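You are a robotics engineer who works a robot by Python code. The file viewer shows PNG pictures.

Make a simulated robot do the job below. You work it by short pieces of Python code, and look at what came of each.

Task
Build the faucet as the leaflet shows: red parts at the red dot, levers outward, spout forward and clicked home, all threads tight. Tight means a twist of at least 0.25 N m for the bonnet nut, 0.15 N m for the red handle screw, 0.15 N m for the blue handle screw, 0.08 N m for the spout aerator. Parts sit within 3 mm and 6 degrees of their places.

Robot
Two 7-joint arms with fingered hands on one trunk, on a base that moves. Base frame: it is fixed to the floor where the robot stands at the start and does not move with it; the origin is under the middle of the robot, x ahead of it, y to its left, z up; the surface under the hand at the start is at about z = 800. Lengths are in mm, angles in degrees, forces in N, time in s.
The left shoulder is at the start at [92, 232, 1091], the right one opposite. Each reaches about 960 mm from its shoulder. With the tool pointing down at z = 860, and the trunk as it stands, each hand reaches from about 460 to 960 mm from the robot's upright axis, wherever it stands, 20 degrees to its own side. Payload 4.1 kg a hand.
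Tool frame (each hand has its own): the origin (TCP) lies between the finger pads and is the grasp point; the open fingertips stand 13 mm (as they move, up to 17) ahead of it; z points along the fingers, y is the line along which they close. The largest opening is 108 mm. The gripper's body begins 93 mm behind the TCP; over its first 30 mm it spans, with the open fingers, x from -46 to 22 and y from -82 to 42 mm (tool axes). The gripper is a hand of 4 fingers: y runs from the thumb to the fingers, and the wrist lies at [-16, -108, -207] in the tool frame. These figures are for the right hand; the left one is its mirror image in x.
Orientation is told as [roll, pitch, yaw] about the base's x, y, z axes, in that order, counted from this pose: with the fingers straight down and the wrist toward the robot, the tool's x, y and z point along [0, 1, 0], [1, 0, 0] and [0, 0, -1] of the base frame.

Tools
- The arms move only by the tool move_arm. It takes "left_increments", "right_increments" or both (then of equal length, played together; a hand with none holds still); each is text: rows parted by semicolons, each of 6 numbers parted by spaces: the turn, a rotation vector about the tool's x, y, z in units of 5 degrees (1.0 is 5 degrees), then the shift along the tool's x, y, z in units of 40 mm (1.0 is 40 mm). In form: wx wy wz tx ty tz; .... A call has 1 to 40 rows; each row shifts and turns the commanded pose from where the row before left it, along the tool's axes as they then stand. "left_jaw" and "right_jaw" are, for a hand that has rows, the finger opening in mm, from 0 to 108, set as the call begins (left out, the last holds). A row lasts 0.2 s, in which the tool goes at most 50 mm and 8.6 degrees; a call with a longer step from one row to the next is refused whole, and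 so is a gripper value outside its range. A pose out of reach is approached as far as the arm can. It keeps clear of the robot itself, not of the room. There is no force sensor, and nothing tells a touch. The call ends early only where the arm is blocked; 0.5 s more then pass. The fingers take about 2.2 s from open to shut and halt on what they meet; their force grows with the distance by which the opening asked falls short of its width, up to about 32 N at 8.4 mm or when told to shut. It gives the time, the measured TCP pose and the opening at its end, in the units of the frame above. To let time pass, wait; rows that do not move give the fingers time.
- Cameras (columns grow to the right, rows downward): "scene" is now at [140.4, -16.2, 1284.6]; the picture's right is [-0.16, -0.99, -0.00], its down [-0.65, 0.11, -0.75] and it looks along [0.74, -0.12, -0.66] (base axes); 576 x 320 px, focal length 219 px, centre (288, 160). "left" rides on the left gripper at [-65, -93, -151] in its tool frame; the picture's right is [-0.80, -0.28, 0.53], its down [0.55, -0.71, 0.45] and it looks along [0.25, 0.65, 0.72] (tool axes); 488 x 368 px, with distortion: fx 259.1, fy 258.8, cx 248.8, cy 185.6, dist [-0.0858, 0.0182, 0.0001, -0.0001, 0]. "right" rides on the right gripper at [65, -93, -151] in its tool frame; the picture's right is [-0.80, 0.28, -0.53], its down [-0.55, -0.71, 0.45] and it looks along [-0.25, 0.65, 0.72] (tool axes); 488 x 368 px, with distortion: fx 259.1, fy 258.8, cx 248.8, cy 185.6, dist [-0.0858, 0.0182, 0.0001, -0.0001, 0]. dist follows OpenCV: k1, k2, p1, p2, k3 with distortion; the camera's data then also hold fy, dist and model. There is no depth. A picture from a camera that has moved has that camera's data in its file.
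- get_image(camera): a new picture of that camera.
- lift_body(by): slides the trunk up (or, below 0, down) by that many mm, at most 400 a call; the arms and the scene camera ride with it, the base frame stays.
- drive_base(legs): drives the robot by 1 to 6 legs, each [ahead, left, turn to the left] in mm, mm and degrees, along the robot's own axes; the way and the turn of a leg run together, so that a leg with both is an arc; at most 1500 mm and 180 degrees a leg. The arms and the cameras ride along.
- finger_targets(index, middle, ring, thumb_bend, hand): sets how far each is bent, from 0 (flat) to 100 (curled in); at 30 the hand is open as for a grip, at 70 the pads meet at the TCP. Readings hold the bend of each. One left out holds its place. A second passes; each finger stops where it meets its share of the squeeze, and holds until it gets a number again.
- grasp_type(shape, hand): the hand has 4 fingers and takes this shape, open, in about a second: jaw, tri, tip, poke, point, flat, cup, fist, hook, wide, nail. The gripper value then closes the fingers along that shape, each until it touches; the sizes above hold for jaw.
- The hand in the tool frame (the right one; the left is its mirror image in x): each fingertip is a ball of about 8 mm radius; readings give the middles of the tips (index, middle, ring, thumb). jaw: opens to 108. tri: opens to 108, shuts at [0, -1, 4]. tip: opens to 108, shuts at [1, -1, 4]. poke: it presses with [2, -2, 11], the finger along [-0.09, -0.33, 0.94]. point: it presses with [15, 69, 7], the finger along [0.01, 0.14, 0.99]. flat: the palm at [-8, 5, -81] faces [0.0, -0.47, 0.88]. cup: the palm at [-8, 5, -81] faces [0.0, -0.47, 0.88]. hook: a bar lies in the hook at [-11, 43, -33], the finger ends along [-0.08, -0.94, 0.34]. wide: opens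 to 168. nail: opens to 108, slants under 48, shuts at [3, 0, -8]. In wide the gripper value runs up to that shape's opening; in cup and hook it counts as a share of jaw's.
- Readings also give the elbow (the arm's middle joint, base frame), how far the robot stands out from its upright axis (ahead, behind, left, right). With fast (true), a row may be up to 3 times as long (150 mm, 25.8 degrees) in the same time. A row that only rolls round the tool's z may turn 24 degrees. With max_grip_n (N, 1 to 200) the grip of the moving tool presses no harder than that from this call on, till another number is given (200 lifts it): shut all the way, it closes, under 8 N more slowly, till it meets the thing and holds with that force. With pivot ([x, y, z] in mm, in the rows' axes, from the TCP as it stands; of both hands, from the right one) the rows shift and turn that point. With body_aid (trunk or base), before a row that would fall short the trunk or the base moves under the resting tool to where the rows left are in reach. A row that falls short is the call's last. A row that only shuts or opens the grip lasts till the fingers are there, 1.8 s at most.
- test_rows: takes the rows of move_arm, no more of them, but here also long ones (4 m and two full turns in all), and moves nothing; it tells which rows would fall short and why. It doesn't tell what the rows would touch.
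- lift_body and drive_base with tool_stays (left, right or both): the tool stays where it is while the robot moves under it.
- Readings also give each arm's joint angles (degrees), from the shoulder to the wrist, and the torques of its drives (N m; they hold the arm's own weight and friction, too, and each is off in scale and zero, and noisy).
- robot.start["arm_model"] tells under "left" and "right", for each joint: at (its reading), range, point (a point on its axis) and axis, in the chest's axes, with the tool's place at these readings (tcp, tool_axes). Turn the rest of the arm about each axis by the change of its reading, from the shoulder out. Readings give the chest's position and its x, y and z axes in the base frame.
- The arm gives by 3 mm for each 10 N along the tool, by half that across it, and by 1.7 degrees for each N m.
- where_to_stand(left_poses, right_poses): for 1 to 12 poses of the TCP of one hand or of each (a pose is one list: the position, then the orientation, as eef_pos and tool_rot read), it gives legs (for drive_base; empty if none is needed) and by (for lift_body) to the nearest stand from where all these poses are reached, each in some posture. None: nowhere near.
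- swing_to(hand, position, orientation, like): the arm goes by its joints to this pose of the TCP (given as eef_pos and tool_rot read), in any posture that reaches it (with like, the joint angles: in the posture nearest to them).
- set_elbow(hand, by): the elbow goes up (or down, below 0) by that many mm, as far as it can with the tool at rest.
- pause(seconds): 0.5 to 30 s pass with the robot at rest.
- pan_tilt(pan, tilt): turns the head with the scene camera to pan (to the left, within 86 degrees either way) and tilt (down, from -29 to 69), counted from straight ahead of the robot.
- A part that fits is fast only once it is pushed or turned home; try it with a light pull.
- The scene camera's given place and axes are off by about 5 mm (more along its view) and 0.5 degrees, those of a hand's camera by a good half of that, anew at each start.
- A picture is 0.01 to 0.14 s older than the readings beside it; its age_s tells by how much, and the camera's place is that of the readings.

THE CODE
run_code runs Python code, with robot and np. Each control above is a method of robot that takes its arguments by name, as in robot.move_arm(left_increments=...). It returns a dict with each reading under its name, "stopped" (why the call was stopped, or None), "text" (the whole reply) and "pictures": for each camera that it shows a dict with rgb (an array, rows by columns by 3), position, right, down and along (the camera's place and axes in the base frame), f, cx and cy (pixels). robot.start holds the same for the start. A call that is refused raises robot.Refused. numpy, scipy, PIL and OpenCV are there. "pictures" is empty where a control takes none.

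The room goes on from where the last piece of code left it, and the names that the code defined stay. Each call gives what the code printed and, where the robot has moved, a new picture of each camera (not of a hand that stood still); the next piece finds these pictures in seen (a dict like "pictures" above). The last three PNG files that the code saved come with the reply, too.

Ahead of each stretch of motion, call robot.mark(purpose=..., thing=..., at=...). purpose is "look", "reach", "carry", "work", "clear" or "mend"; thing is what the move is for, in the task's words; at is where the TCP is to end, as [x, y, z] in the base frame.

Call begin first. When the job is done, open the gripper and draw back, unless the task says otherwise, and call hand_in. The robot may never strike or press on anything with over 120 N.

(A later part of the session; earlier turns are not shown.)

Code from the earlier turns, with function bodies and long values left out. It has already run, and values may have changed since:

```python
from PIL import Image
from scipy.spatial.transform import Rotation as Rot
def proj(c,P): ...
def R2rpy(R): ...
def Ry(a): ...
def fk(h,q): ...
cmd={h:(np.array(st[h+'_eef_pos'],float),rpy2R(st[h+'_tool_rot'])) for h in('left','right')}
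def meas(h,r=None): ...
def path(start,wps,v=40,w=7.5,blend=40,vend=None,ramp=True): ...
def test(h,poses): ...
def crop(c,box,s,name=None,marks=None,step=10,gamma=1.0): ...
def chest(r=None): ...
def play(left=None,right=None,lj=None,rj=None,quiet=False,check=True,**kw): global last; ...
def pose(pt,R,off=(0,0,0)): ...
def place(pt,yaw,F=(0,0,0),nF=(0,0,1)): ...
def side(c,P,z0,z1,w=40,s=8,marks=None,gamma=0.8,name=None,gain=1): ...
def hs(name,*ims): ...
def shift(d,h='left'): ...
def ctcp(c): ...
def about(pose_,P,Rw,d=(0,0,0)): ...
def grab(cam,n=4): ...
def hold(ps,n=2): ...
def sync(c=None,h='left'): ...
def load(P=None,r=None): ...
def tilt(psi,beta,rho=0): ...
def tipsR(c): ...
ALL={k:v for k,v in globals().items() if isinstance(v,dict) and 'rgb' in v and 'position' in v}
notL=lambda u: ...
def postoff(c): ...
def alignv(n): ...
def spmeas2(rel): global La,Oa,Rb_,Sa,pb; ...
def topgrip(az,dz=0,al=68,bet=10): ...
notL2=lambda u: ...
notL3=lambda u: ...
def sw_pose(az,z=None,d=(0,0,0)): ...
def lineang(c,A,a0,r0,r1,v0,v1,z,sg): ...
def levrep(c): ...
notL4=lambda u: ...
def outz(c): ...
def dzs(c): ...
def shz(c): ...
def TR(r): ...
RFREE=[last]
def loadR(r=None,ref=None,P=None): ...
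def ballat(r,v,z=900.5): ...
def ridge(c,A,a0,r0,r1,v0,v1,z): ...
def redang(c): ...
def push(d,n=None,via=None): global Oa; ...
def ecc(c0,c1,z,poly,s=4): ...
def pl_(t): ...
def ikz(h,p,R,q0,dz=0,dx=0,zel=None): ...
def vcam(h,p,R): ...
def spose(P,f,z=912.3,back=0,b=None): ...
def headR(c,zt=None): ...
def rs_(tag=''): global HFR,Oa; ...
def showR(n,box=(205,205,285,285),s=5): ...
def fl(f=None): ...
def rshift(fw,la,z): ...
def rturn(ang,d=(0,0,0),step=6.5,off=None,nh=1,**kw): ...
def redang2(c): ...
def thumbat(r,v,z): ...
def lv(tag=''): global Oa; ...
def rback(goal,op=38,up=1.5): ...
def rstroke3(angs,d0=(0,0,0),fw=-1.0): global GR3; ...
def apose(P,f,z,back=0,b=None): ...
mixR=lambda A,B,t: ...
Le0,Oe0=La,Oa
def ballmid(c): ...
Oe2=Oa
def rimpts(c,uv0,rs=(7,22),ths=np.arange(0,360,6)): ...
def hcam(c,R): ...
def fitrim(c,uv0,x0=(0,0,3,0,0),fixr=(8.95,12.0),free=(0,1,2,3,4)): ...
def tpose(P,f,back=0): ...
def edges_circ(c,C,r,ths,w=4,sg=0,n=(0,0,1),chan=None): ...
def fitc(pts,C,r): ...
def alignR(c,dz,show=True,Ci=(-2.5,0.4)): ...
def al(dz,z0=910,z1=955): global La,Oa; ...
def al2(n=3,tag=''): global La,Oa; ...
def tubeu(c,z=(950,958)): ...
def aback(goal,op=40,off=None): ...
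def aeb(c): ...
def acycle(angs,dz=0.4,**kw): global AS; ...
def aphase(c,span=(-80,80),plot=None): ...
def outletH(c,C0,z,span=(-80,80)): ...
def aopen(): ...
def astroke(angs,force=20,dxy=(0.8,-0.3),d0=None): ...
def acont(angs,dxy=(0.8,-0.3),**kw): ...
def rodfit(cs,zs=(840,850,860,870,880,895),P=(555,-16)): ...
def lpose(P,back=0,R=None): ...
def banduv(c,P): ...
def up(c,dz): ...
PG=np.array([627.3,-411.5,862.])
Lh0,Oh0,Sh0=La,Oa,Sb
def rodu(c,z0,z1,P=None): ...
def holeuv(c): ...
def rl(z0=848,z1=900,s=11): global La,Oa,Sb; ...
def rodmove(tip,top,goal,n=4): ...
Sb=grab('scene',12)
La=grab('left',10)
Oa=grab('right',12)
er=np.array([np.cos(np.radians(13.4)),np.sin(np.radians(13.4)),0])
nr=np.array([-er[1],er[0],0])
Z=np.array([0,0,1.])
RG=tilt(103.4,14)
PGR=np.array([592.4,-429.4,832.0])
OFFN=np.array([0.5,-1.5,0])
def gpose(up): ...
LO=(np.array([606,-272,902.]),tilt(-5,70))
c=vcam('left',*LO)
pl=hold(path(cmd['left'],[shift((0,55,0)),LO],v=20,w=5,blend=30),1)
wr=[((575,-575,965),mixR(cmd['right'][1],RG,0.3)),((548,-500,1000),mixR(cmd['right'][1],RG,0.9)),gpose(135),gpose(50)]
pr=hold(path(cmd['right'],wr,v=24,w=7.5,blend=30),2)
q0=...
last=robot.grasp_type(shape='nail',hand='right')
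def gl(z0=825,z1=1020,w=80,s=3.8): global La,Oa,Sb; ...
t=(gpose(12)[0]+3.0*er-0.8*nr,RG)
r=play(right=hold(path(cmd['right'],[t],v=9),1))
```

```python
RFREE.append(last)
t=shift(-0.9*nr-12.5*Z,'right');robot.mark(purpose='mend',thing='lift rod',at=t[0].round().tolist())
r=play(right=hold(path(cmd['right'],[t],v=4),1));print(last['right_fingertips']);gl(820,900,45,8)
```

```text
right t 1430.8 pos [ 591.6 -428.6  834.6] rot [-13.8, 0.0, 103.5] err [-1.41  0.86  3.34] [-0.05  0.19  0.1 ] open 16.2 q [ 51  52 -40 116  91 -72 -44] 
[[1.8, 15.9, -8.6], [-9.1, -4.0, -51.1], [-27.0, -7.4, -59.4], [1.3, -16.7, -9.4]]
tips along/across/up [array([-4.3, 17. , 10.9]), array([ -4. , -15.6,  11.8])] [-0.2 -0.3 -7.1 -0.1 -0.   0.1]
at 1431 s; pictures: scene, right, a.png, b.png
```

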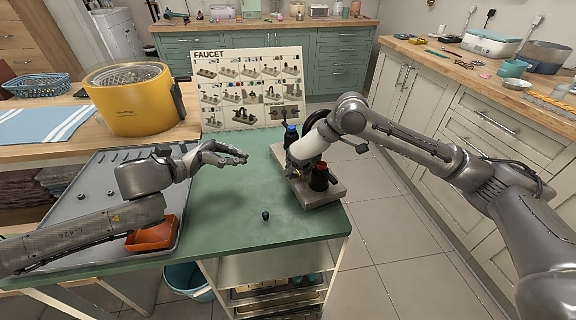

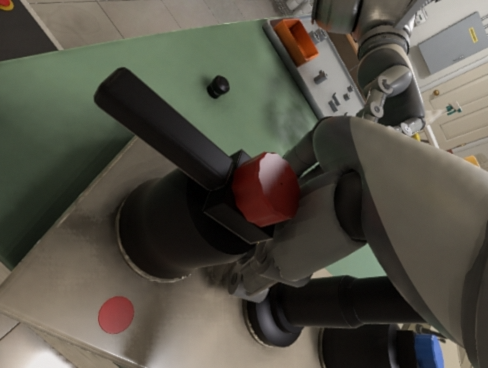

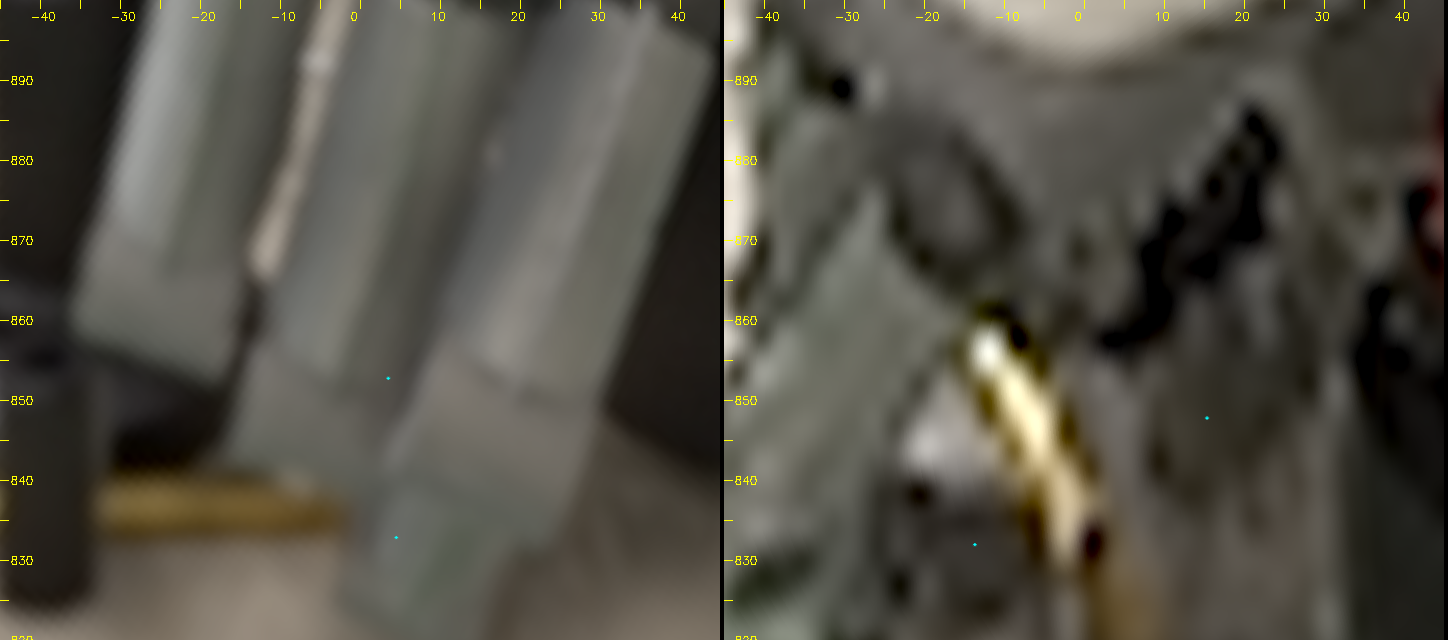

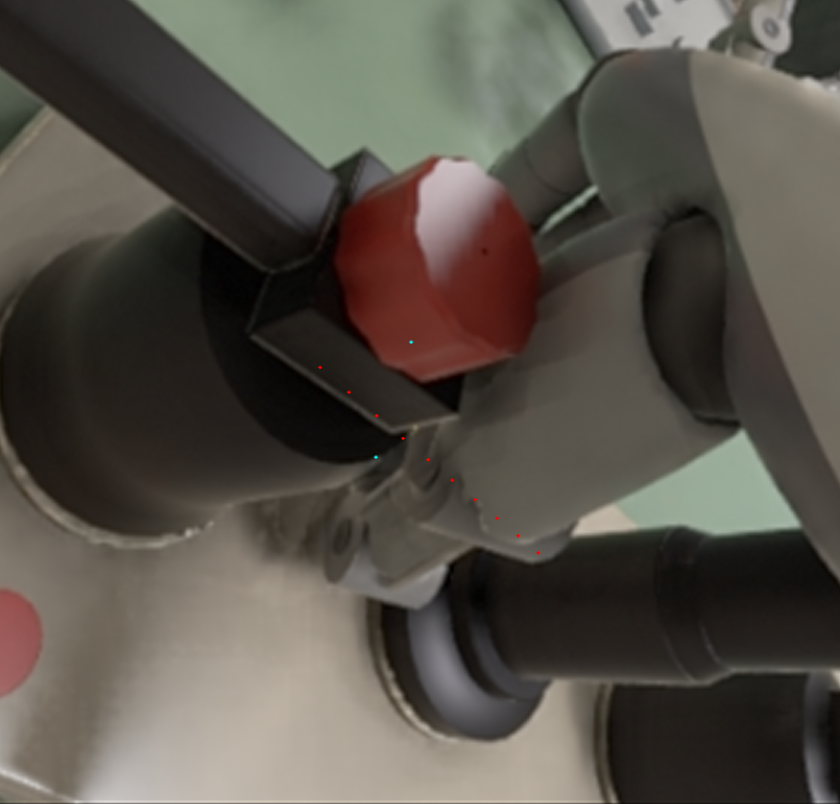

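```python
robot.mark(purpose='mend',thing='lift rod',at=cmd['right'][0].round().tolist())
r=play(right=hold([cmd['right']],1),rj=0,max_grip_n=5);print(last['right_fingertips'],last['right_bend']);gl(820,900,45,8)
```

```text
right t 1431.7 pos [ 591.1 -429.2  836.2] rot [-14.0, -0.1, 103.5] err [-1.91  0.26  4.94] [0.1  0.02 0.1 ] open 0.1 q [ 51  52 -40 115  92 -72 -44] 
[[3.2, 8.0, -7.6], [-9.1, -4.0, -51.1], [-27.0, -7.4, -59.4], [2.1, -8.5, -8.1]] [73.0, 93.0, 95.0, 28.0]
tips along/across/up [array([-6.2,  9.1, 10.5]), array([-5.2, -7.4, 11.2])] [-1.4 -0.9 -8.4 -0.1 -0.1  0. ]
at 1432 s; pictures: scene, right, a.png, b.png
```

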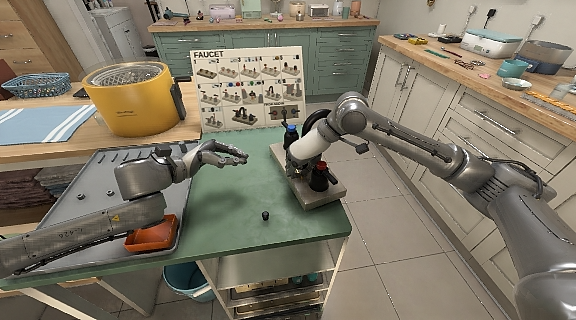

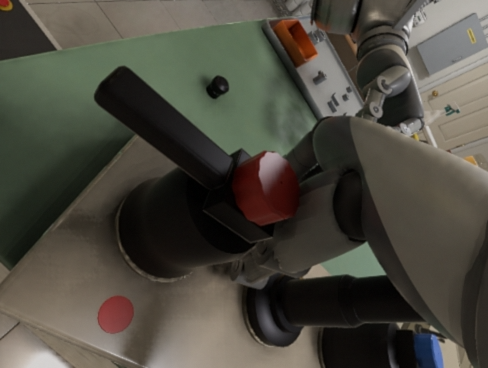

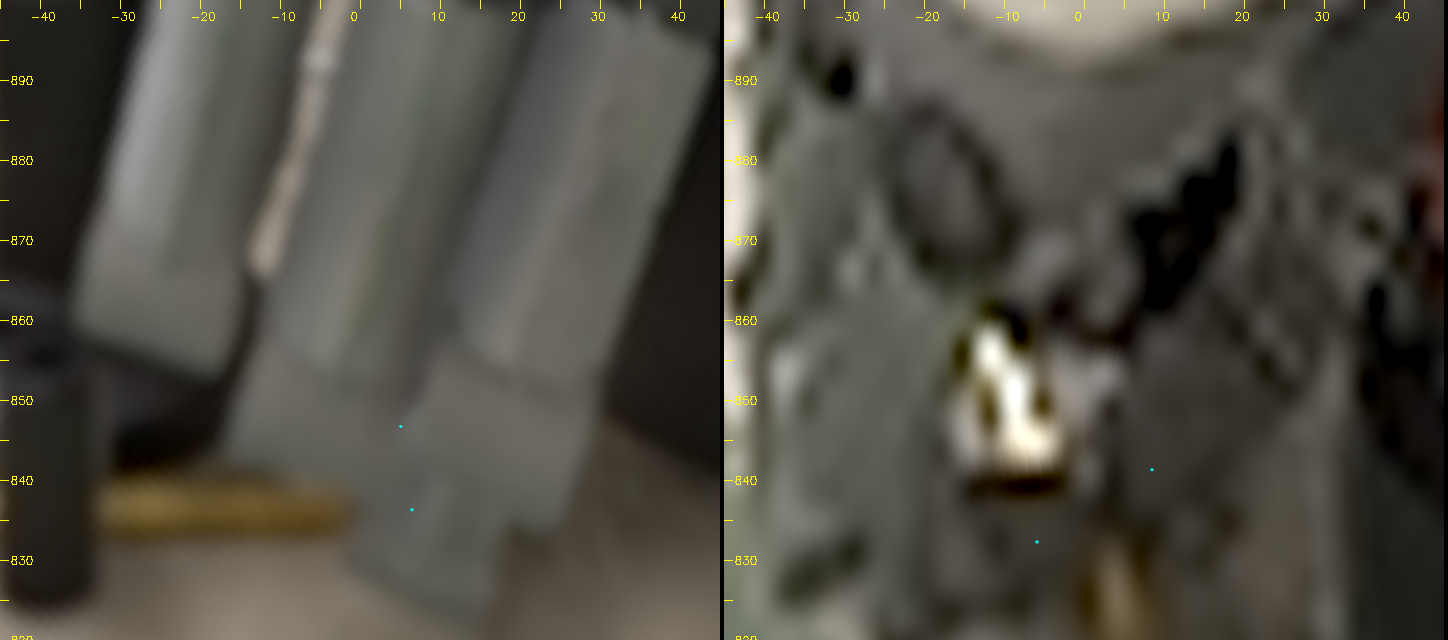

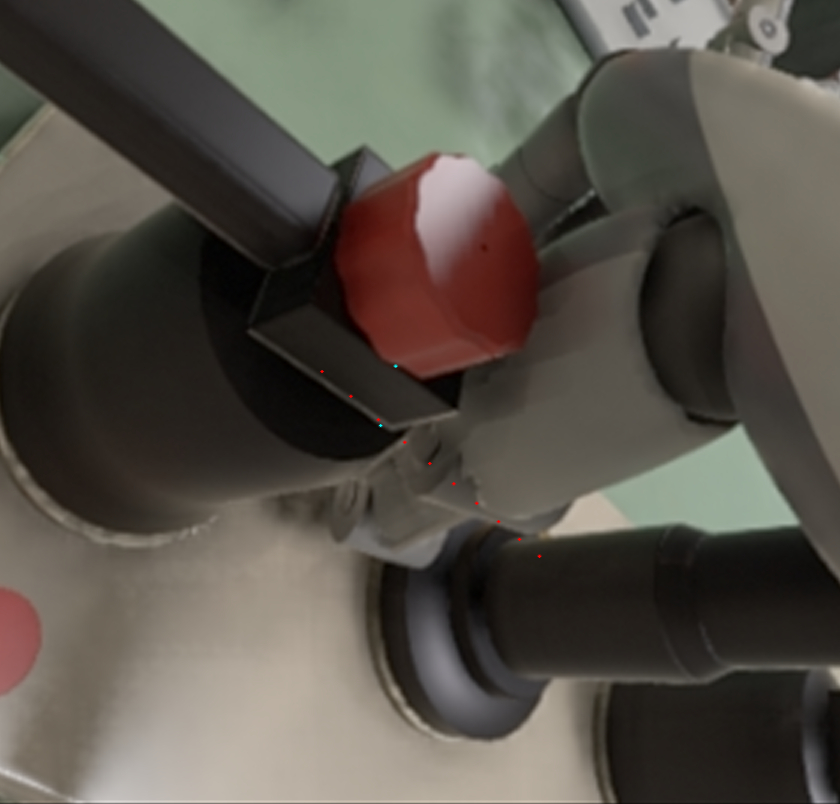

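```python
t=shift(24*Z-1.5*er,'right');robot.mark(purpose='mend',thing='lift rod',at=t[0].round().tolist())
r=play(right=hold(path(cmd['right'],[t],v=8,ramp=False),1));print(last['right_fingertips'],last['right_bend']);gl(820,900,85,4.5)
```

```text
right t 1433.2 pos [ 589.9 -429.5  856.3] rot [-14.2, -0.1, 103.4] err [-1.65  0.31  1.04] [ 0.14 -0.17 -0.  ] open 0.1 q [ 53  53 -39 117  94 -72 -43] 
[[3.2, 6.8, -8.2], [-8.6, -3.1, -61.2], [-26.2, -5.9, -68.6], [3.1, -5.0, -9.0]] [74.0, 100.0, 100.0, 30.0]
tips along/across/up [array([-7.6,  7.9, 32.3]), array([-7.7, -3.9, 33.1])] [ 0.5  1.3 -0.9 -0.1  0.   0. ]
at 1433 s; pictures: scene, right, a.png, b.png
```

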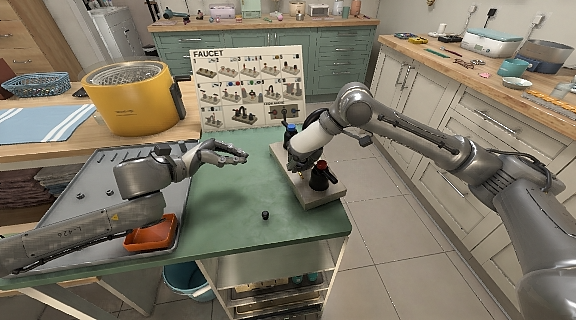

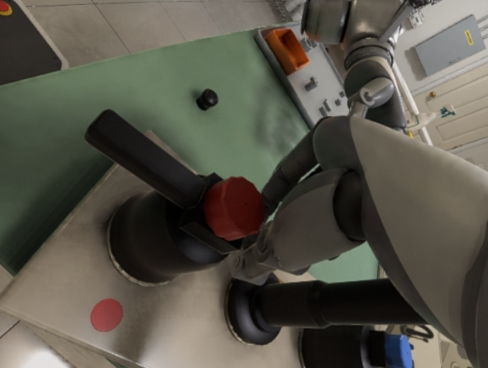

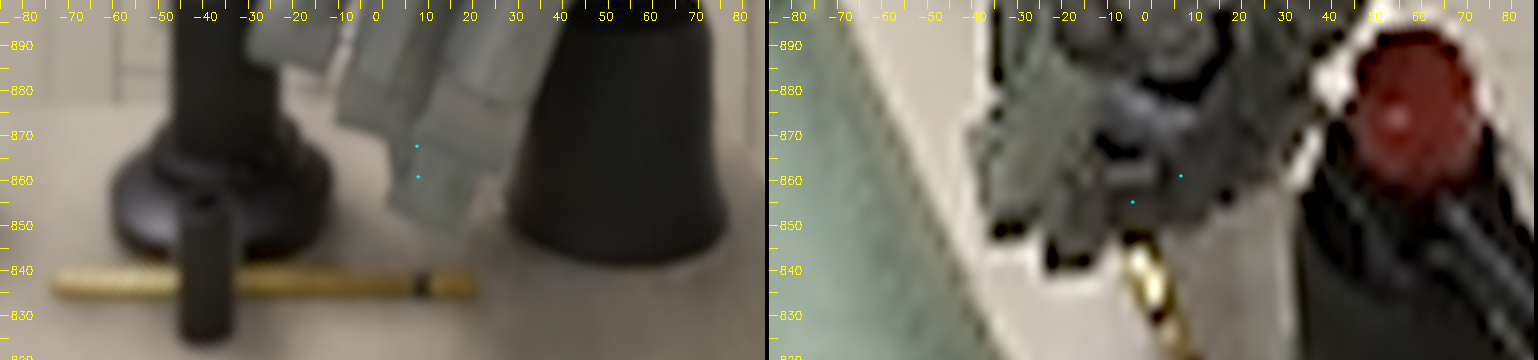

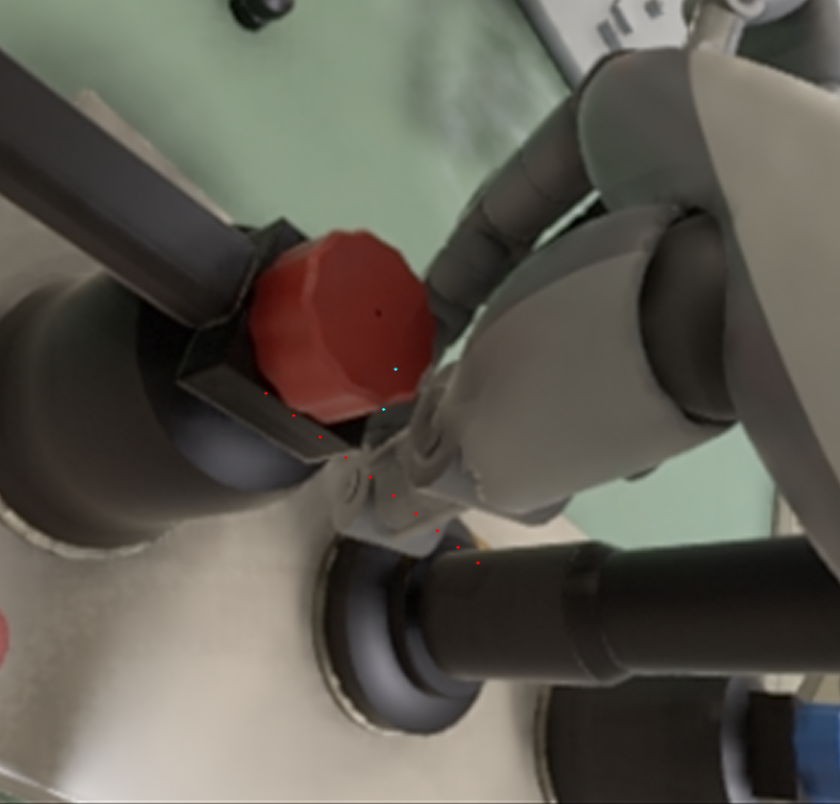

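```python
print(Oa.keys(),list(ALL.keys()))
names=[k for k,v in globals().items() if isinstance(v,dict) and 'rgb' in v and 'position' in v]
print(names)
hs('a.png',crop(Oe0,(345,20,488,135),7,step=10,gamma=0.55),crop(Oe2,(330,0,488,110),7,step=10,gamma=0.55))
hs('b.png',crop(Oh0,(20,140,100,215),10,step=10,gamma=0.6),crop(Sb,(285,150,325,185),20,step=5,gamma=0.55))
```

```text
dict_keys(['position', 'right', 'down', 'along', 'f', 'cx', 'cy', 'fy', 'dist', 'model', 'age_s', 'rgb', 'raw', 'tcp', 'cmd', 'tips', 'cam']) ['S', 'L', 'c', 'S1', 'R1', 'L1', 'O1', 'L2', 'L3', 'T3', 'T1', 'O2', 'S2', 'L4', 'O3', 'S3', 'L5', 'L6', 'L7', 'L8', 'L9', 'T', 'La', 'Oa', 'L10', 'Ob', 'L11', 'L12', 'L13', 'L10c', 'C1', 'C2', 'C3', 'C4', 'Oup', 'Odn', 'N0', 'N1', 'N3', 'N4', 'N5', 'N6', 'N7', 'N8', 'N9', 'Sa', 'O0', 'L0', 'Ft', 'Lf', 'A0', 'A1', 'Op', 'Oc', 'Lc', 'Lb', 'Lg0', 'Tc', 'O1_', 'O2_', 'Lr']
['S', 'L', 'c', 'S1', 'R1', 'L1', 'O1', 'L2', 'L3', 'T3', 'T1', 'O2', 'S2', 'L4', 'O3', 'S3', 'L5', 'L6', 'L7', 'L8', 'L9', 'La', 'Oa', 'L10', 'Ob', 'L11', 'L12', 'L13', 'L10c', 'C1', 'C3', 'C4', 'Oup', 'Odn', 'N0', 'N1', 'N3', 'N4', 'N5', 'N6', 'N7', 'N8', 'N9', 'Sa', 'O0', 'L0', 'Ft', 'Lf', 'A0', 'A1', 'Op', 'Oc', 'Lc', 'Lb', 'Lg0', 'Tc', 'O1_', 'O2_', 'Lr', 'Ls1', 'Ls2', 'Ls3', 'Ls4', 'Ls5', 'O_rest', 'Ltop', 'Ltop2', 'Ltop3', 'O_press', 'Ltop4', 'O_0', 'O_home', 'Ob0', 'Ob1', 'Ob2', 'Ob3', 'Ob4', 'Oc0', 'Od0', 'Od1', 'Od2', 'Od3', 'Le0', 'Oe0', 'Le1', 'Oe1', 'Oe2', 'Oe3', 'Oe4', 'Oe5', 'Lf0', 'Of0', 'Sb', 'S0', 'Lg1', 'Og1', 'Lg2', 'Lg3', 'Lg4', 'Sg4', 'Lh0', 'Oh0', 'Sh0']
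at 1433 s; pictures: b.png
```

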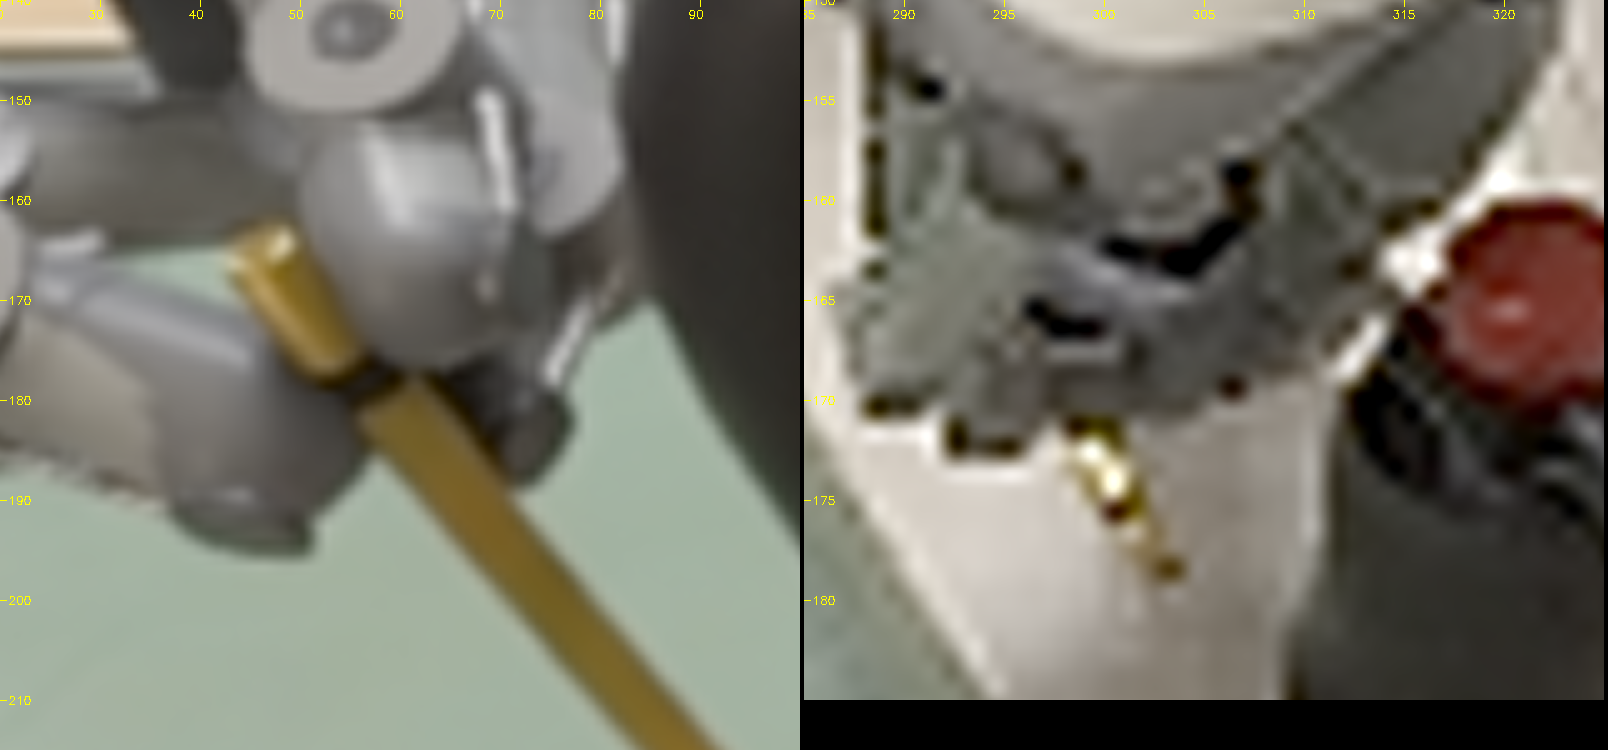

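```python
cs=[]
for k,c in list(ALL.items())+[(k,globals()[k]) for k in names]:
    try:
        T=np.array(c['tips'])
        if T[0,2]<-4 and c['cam']=='right': cs.append((k,c))
    except Exception as e: pass
print([(k,np.array(c['tips'])[[0,3]].tolist(),np.round(c['tcp'][0]).tolist()) for k,c in cs])
ims=[]
for k,c in cs[:4]:
    p,R=c['tcp'];T=p+np.array(c['tips'])@R.T;ims.append(side(c,p,p[2]-12,p[2]+45,50,7,[(T[[0,3]],(0,255,255))],0.55))
hs('a.png',*ims[:2])
if len(ims)>2: hs('b.png',*ims[2:])
```

```text
[('Oa', [[3.2, 6.8, -8.2], [3.1, -5.0, -9.0]], [590.0, -430.0, 856.0])]
at 1433 s; pictures: a.png
```

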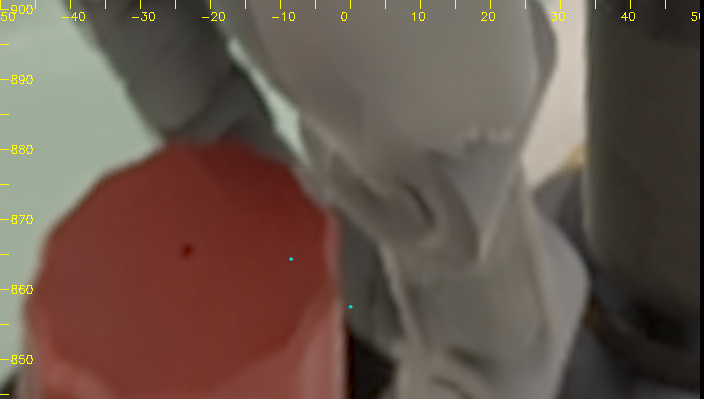

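```python
for k in ['L1','L2','L3','L4','L5','L6','L7','L8','L9','L10','L11','L12','L13']:
    c=ALL[k]
    if 'tips' in c: print(k,np.array(c['tips'])[[0,3]].tolist(),np.round(c['tcp'][0]))
ks=['O1','O2','O3','Ob','Oc','Op']
Image.fromarray(np.vstack([np.hstack([crop(ALL[k],(0,0,400,220),1.3,step=0,gamma=0.7) for k in ks[:3]]),np.hstack([crop(ALL[k],(0,0,400,220),1.3,step=0,gamma=0.7) for k in ks[3:]])])).save('a.png')
```

```text
L1 [[-10.2, 27.6, 4.0], [2.4, -26.8, 3.4]] [653.  83. 857.]
L2 [[-10.0, 23.1, 4.2], [2.4, -24.2, 3.4]] [ 539. -450.  870.]
L4 [[-0.1, 41.6, 3.0], [4.6, -42.7, 0.8]] [685.  31. 819.]
L5 [[-4.4, 1.9, -10.5], [-0.9, -14.0, -9.1]] [687.  33. 816.]
L6 [[0.2, 34.4, -5.3], [2.5, -35.5, -6.2]] [685.  41. 829.]
L7 [[-0.3, 38.8, -1.8], [3.0, -39.6, -1.4]] [686.  20. 839.]
L8 [[-0.3, 38.8, -1.8], [3.0, -39.6, -1.4]] [686.  14. 812.]
L9 [[-0.6, 30.2, -8.2], [2.2, -32.4, -7.4]] [688.  16. 845.]
L10 [[0.3, 38.3, -1.0], [3.1, -38.8, -1.6]] [790. -18. 840.]
L11 [[-0.6, 38.0, -1.6], [2.8, -39.4, -4.0]] [824. 189. 813.]
L12 [[-0.9, 32.0, -5.8], [1.9, -34.9, -6.2]] [824. 188. 815.]
L13 [[-0.9, 32.0, -5.8], [2.1, -33.7, -7.2]] [821. 188. 838.]
at 1433 s; pictures: a.png
```

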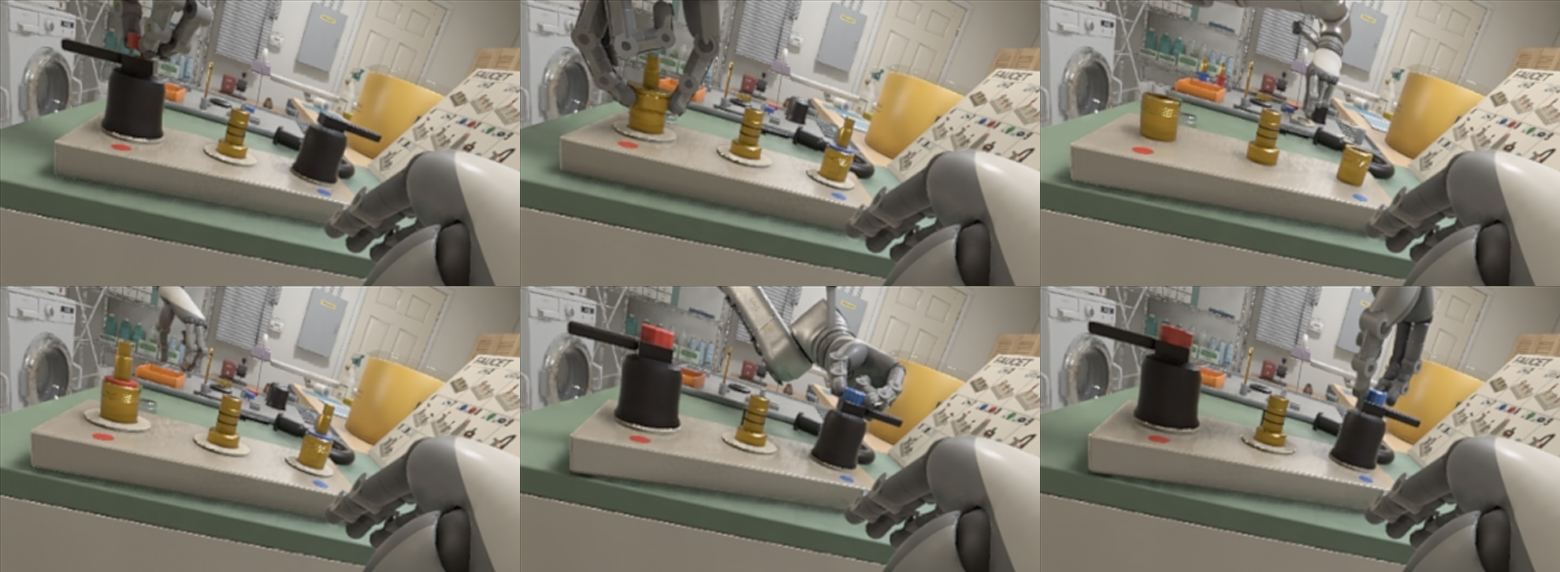

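```python
RFREE.append(last)
Rw=Rot.from_rotvec(er*np.radians(2.5)).as_matrix();print(Rw@(-16*nr))
RG2=Rw@RG
s=cmd['right'];W=s[0]+s[1]@OFFN
t1=about(s,W,Rw,-8*Z);t2=about(s,W,Rw,-25.5*Z-1.0*er-0.6*nr)
robot.mark(purpose='mend',thing='lift rod',at=t2[0].round().tolist())
r=play(right=[s]+hold(path(s,[t1,t2],v=5,blend=4),1),rj=16);print(last['right_fingertips'],last['right_bend']);gl(820,900,45,8)
```

```text
[  3.7  -15.55  -0.7 ]
right t 1436.1 pos [ 590.7 -430.4  834.7] rot [-13.0, -2.3, 103.9] err [-0.02  0.23  4.87] [-0.43  0.92  0.54] open 15.4 q [ 51  53 -39 114  95 -71 -46] 
[[2.2, 16.0, -6.5], [-9.7, -3.8, -50.9], [-26.6, -6.9, -59.9], [1.2, -15.6, -9.1]] [71.0, 93.0, 95.0, 29.0]
tips along/across/up [array([-5.6, 15.4, 10. ]), array([ -5. , -16.3,  11.4])] [-6.2 -2.2 -9.2  0.1 -0.2  0.2]
at 1436 s; pictures: scene, right, a.png, b.png
```

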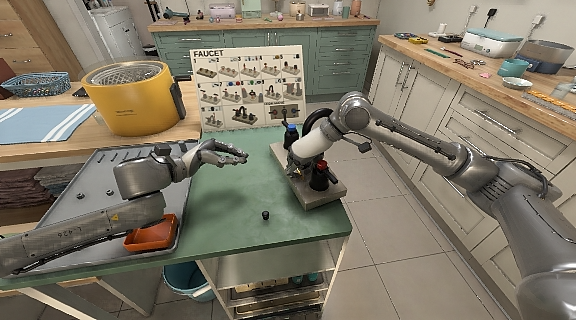

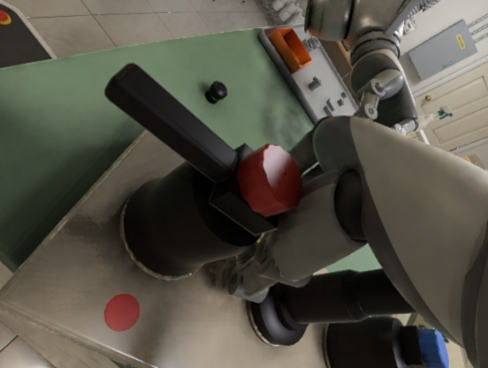

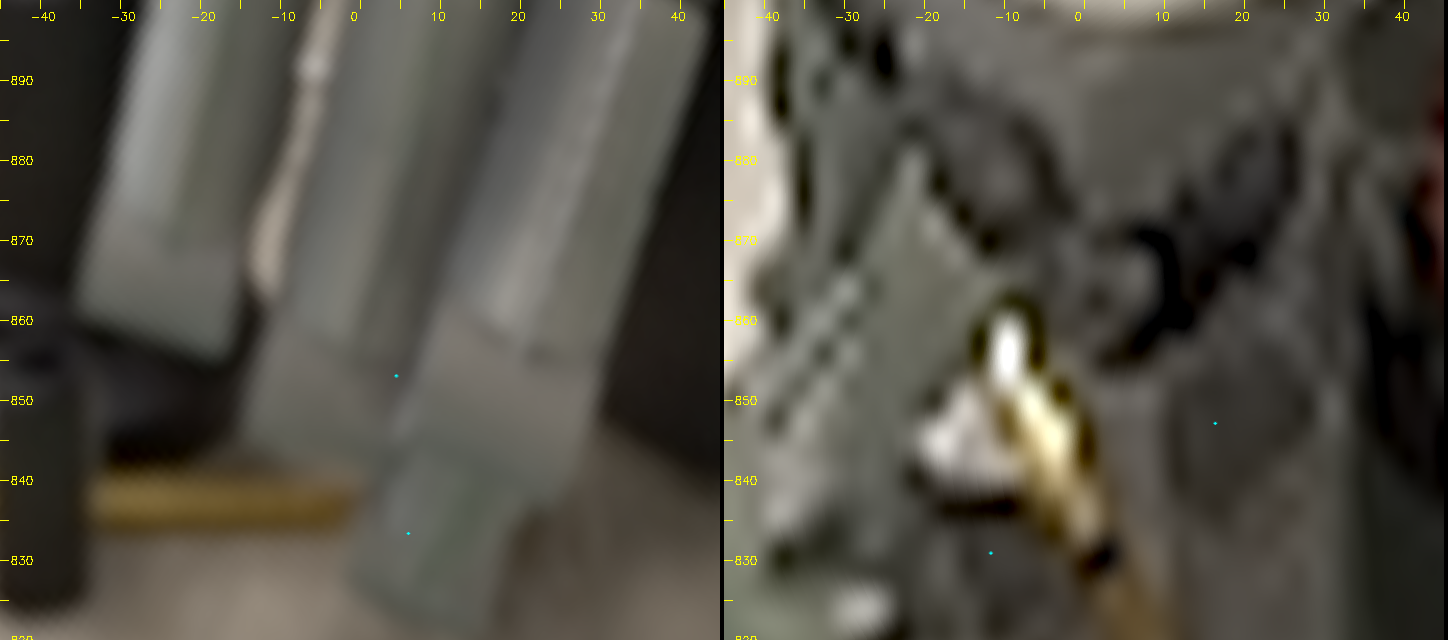

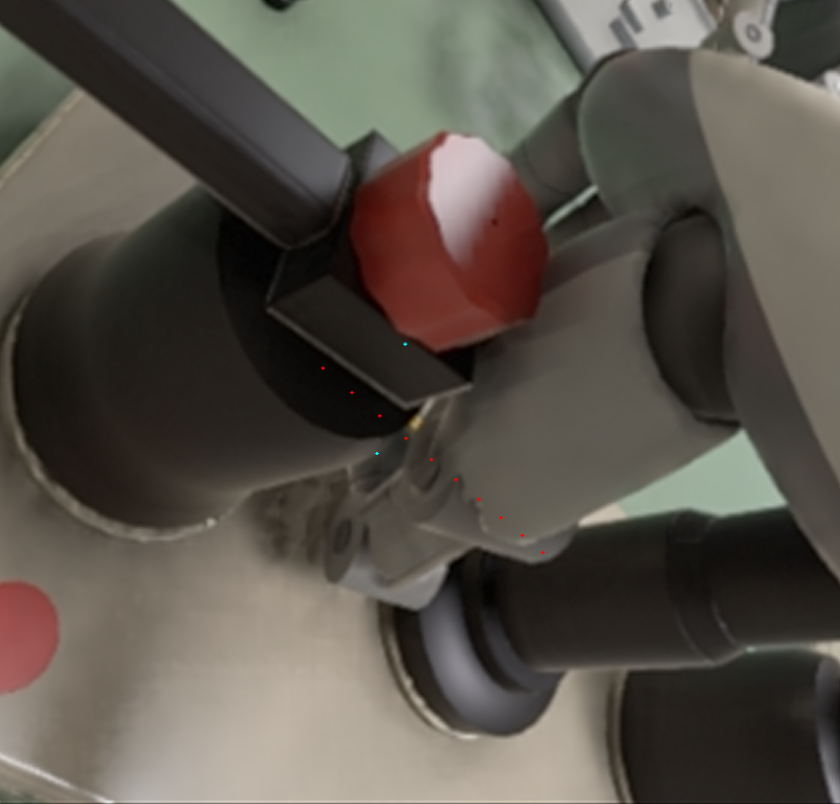

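```python
hs('a.png',side(La,PGR,825,1030,80,4,None,0.7),crop(Oa,(200,100,488,368),3,step=0,gamma=0.6))
```

```text
at 1436 s; pictures: a.png
```

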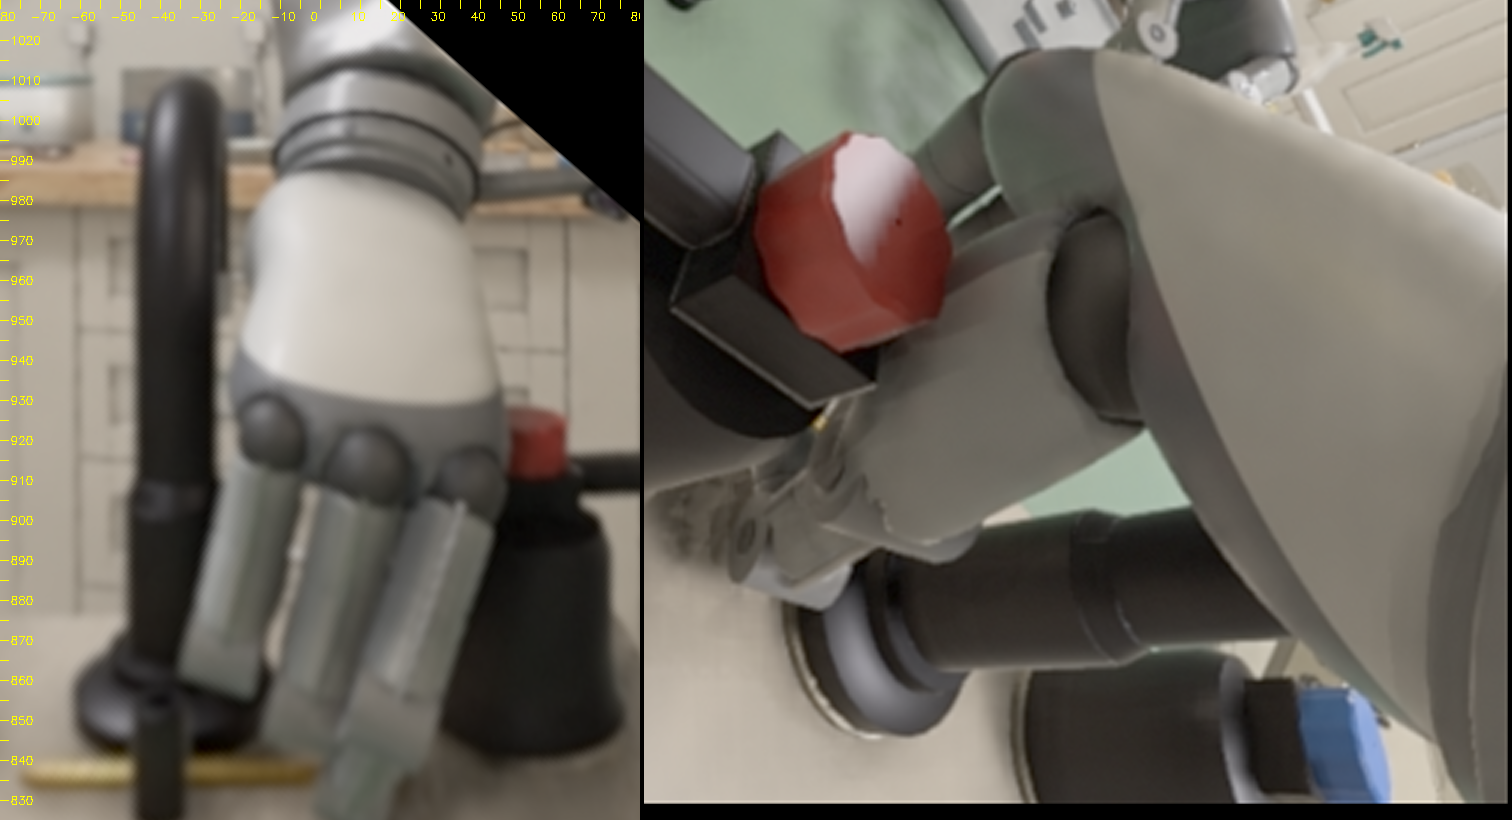

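```python
import inspect
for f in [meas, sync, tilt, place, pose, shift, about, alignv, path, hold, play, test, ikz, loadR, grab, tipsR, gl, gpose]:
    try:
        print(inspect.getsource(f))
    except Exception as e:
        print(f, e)
```

```text
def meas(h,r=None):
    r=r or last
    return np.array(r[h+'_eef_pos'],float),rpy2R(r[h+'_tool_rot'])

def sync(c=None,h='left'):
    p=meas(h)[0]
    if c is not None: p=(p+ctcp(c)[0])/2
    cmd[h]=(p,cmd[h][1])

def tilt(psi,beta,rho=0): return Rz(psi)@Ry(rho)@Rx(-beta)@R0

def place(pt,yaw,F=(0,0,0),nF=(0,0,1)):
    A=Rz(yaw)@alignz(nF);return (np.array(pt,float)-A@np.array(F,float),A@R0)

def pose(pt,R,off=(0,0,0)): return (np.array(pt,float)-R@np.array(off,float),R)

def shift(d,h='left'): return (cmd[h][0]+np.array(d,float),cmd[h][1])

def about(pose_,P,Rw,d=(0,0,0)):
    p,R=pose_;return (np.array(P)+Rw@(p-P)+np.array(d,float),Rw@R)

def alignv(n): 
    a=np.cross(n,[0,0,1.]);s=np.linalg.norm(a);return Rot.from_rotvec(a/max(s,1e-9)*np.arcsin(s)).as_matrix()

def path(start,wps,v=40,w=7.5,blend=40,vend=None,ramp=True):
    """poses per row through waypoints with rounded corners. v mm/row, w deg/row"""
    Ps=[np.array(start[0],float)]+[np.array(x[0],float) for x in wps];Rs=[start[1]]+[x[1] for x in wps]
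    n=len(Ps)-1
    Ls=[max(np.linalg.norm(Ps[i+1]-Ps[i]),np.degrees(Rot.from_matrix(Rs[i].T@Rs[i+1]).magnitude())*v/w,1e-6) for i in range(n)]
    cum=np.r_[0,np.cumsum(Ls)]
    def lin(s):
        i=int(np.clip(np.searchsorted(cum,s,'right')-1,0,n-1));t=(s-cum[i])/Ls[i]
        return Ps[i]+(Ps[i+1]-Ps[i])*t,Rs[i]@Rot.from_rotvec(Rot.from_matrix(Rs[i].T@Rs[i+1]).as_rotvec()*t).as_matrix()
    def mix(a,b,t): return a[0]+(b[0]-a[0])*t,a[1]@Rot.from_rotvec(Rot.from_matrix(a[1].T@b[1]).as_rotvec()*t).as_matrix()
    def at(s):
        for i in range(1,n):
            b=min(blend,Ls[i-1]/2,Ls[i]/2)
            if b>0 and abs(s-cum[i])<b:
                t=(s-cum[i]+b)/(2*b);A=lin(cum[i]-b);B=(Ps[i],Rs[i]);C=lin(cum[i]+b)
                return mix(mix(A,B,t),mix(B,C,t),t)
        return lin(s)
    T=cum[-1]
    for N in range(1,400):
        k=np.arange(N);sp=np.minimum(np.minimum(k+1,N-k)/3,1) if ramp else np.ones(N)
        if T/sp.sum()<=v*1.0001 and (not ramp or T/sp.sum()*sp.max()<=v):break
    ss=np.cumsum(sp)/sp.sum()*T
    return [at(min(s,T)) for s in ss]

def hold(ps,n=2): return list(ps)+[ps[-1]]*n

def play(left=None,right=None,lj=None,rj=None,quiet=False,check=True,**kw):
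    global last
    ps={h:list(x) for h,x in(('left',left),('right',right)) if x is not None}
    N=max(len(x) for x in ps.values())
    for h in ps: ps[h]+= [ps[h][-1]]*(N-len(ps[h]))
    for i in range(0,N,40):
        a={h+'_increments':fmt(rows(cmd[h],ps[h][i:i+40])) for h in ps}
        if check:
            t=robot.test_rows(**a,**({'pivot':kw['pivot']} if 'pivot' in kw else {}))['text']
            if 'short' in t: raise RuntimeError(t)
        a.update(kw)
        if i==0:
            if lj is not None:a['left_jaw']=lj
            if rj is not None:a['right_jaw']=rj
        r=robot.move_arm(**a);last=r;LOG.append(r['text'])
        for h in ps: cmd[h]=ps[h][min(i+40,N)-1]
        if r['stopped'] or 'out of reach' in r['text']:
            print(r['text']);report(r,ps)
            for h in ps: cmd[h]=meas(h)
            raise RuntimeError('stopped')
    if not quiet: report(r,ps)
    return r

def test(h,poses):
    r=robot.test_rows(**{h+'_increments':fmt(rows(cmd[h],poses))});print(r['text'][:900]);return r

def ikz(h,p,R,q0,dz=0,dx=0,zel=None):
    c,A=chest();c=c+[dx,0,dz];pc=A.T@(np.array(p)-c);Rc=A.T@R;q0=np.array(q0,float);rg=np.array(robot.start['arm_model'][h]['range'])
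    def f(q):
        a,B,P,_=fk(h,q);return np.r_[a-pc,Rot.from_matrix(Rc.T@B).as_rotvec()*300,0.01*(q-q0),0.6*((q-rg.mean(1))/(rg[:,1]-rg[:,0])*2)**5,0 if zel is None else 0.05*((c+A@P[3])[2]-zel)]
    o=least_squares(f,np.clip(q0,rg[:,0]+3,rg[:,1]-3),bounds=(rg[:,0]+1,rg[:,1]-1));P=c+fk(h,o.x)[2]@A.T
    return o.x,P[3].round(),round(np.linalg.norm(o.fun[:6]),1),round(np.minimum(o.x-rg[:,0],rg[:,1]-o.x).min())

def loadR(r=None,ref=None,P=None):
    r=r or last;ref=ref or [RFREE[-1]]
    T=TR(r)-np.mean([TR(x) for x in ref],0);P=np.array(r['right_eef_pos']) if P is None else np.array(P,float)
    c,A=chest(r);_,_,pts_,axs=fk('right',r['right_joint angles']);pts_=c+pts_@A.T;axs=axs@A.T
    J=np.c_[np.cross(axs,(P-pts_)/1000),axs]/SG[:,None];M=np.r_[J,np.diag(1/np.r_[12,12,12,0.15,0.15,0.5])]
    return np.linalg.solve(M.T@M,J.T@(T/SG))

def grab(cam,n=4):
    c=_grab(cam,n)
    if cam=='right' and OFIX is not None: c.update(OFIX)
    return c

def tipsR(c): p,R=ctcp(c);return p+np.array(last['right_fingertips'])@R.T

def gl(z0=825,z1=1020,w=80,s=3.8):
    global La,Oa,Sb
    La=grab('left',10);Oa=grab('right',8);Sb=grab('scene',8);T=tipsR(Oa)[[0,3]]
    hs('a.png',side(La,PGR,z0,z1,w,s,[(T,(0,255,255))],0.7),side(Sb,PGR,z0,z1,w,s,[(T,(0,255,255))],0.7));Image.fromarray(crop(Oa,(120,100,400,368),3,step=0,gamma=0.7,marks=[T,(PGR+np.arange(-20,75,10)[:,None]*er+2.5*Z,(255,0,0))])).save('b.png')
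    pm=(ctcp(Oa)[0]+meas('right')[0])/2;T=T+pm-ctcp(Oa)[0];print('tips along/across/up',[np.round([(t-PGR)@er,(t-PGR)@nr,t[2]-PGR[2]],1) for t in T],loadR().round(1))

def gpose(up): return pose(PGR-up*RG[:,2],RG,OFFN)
at 1436 s; pictures: none, as the robot has not moved
```

```python
print(OFFN, PGR, cmd['right'][0], R2rpy(cmd['right'][1]), meas('right')[0], last['right_fingertips'])
gl()
Image.fromarray(La['rgb']).resize((976,736)).save('c.png')
```

```text
[ 0.5 -1.5  0. ] [ 592.4 -429.4  832. ] [ 590.72 -430.63  829.83] [-14.   -2.5 103.4] [ 590.7 -430.4  834.7] [[2.2, 16.0, -6.5], [-9.7, -3.8, -50.9], [-26.6, -6.9, -59.9], [1.2, -15.6, -9.1]]
tips along/across/up [array([-5.6, 15.4, 10. ]), array([ -5. , -16.3,  11.4])] [-6.2 -2.2 -9.2  0.1 -0.2  0.2]
Traceback (most recent call last):
  File "code526", line 4, in <module>
    Image.fromarray(La['rgb']).resize((976,736)).save('c.png')
    ~~~~~~~~~~~~~~~^^^^^^^^^^^
TypeError: Cannot handle this data type: (1, 1, 3), <f4
at 1436 s; pictures: a.png, b.png
```

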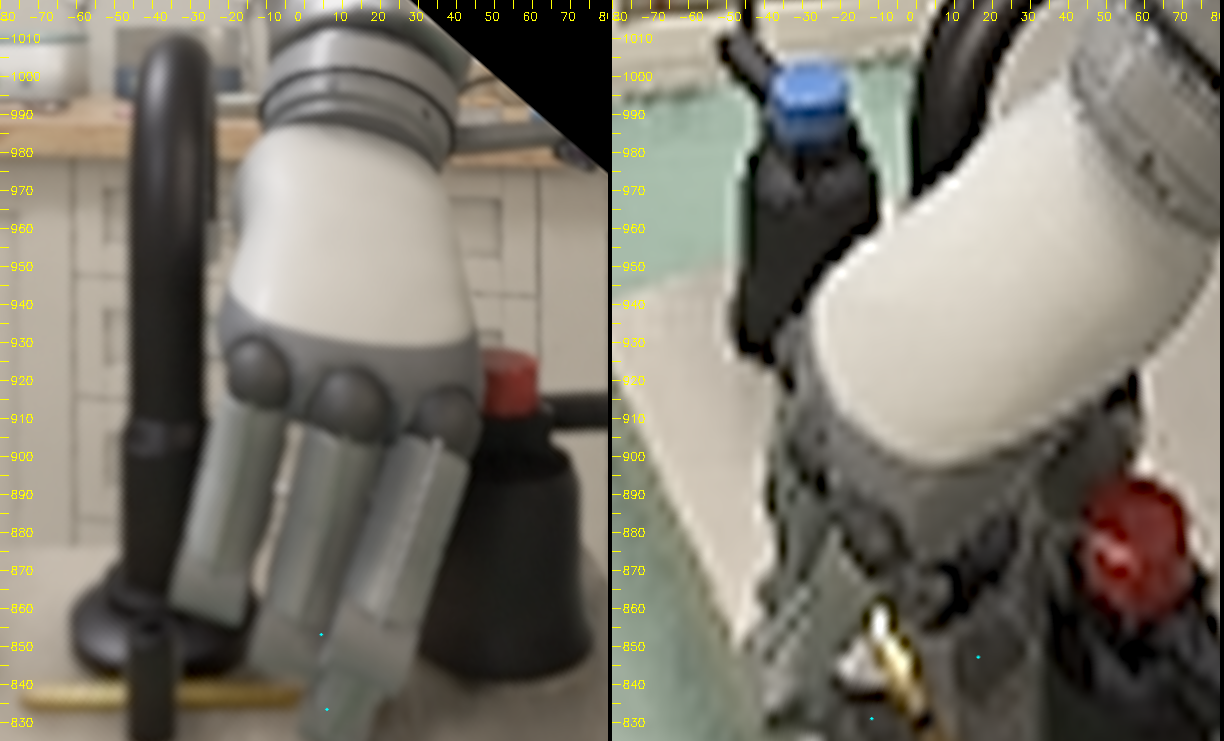

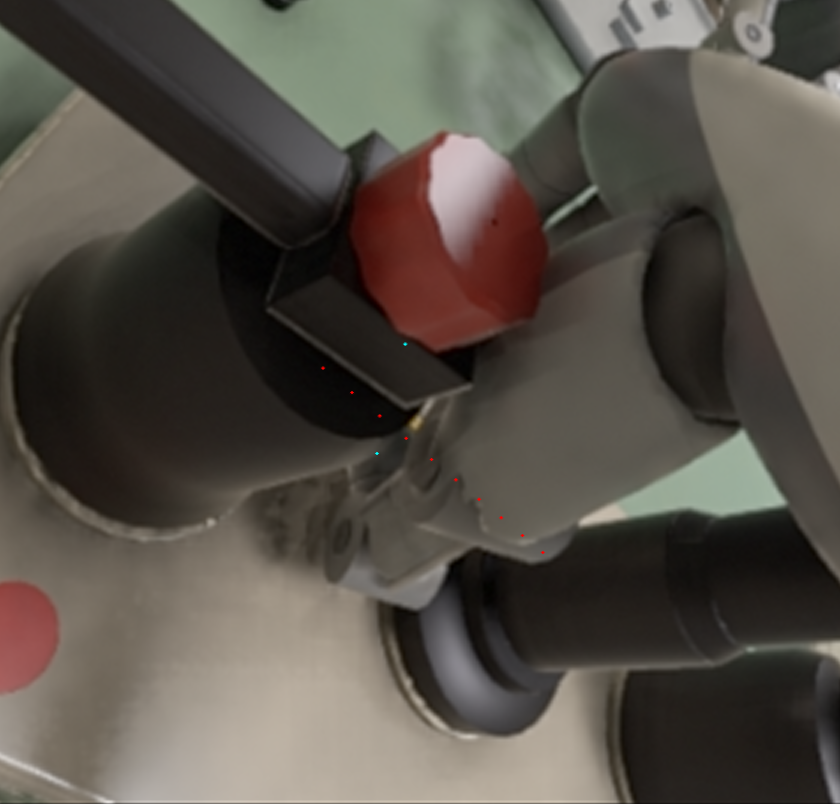

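```python
robot.mark(purpose="mend", thing="lift rod", at=[592,-430,832])
RG2=tilt(103.4,11)
RG2=Rot.from_rotvec(RG[:,0]*0).as_matrix()@Rot.from_rotvec(nr*np.radians(3.0)).as_matrix()@RG
print(R2rpy(RG2), RG2[:,2], RG[:,2])
p0,R_=cmd['right']
tg=(p0+1.5*er+0.7*Z,RG2)
r=play(right=hold(path(cmd['right'],[tg],v=1,w=1,ramp=False),3))
gl()
```

```text
[-11.    0.  103.4] [ 0.19  0.04 -0.98] [ 0.24  0.06 -0.97]
right t 1438.0 pos [ 590.9 -429.9  834.5] rot [-11.1, -0.3, 103.6] err [-1.28  0.38  3.97] [ 0.32 -0.03  0.2 ] open 16.2 q [ 53  52 -41 114  95 -73 -44] 
tips along/across/up [array([-5.2, 15.6, 10.1]), array([ -4.9, -15.2,  12. ])] [ 0.7 -1.  -7.9  0.  -0.1 -0.1]
at 1438 s; pictures: scene, a.png, b.png
```

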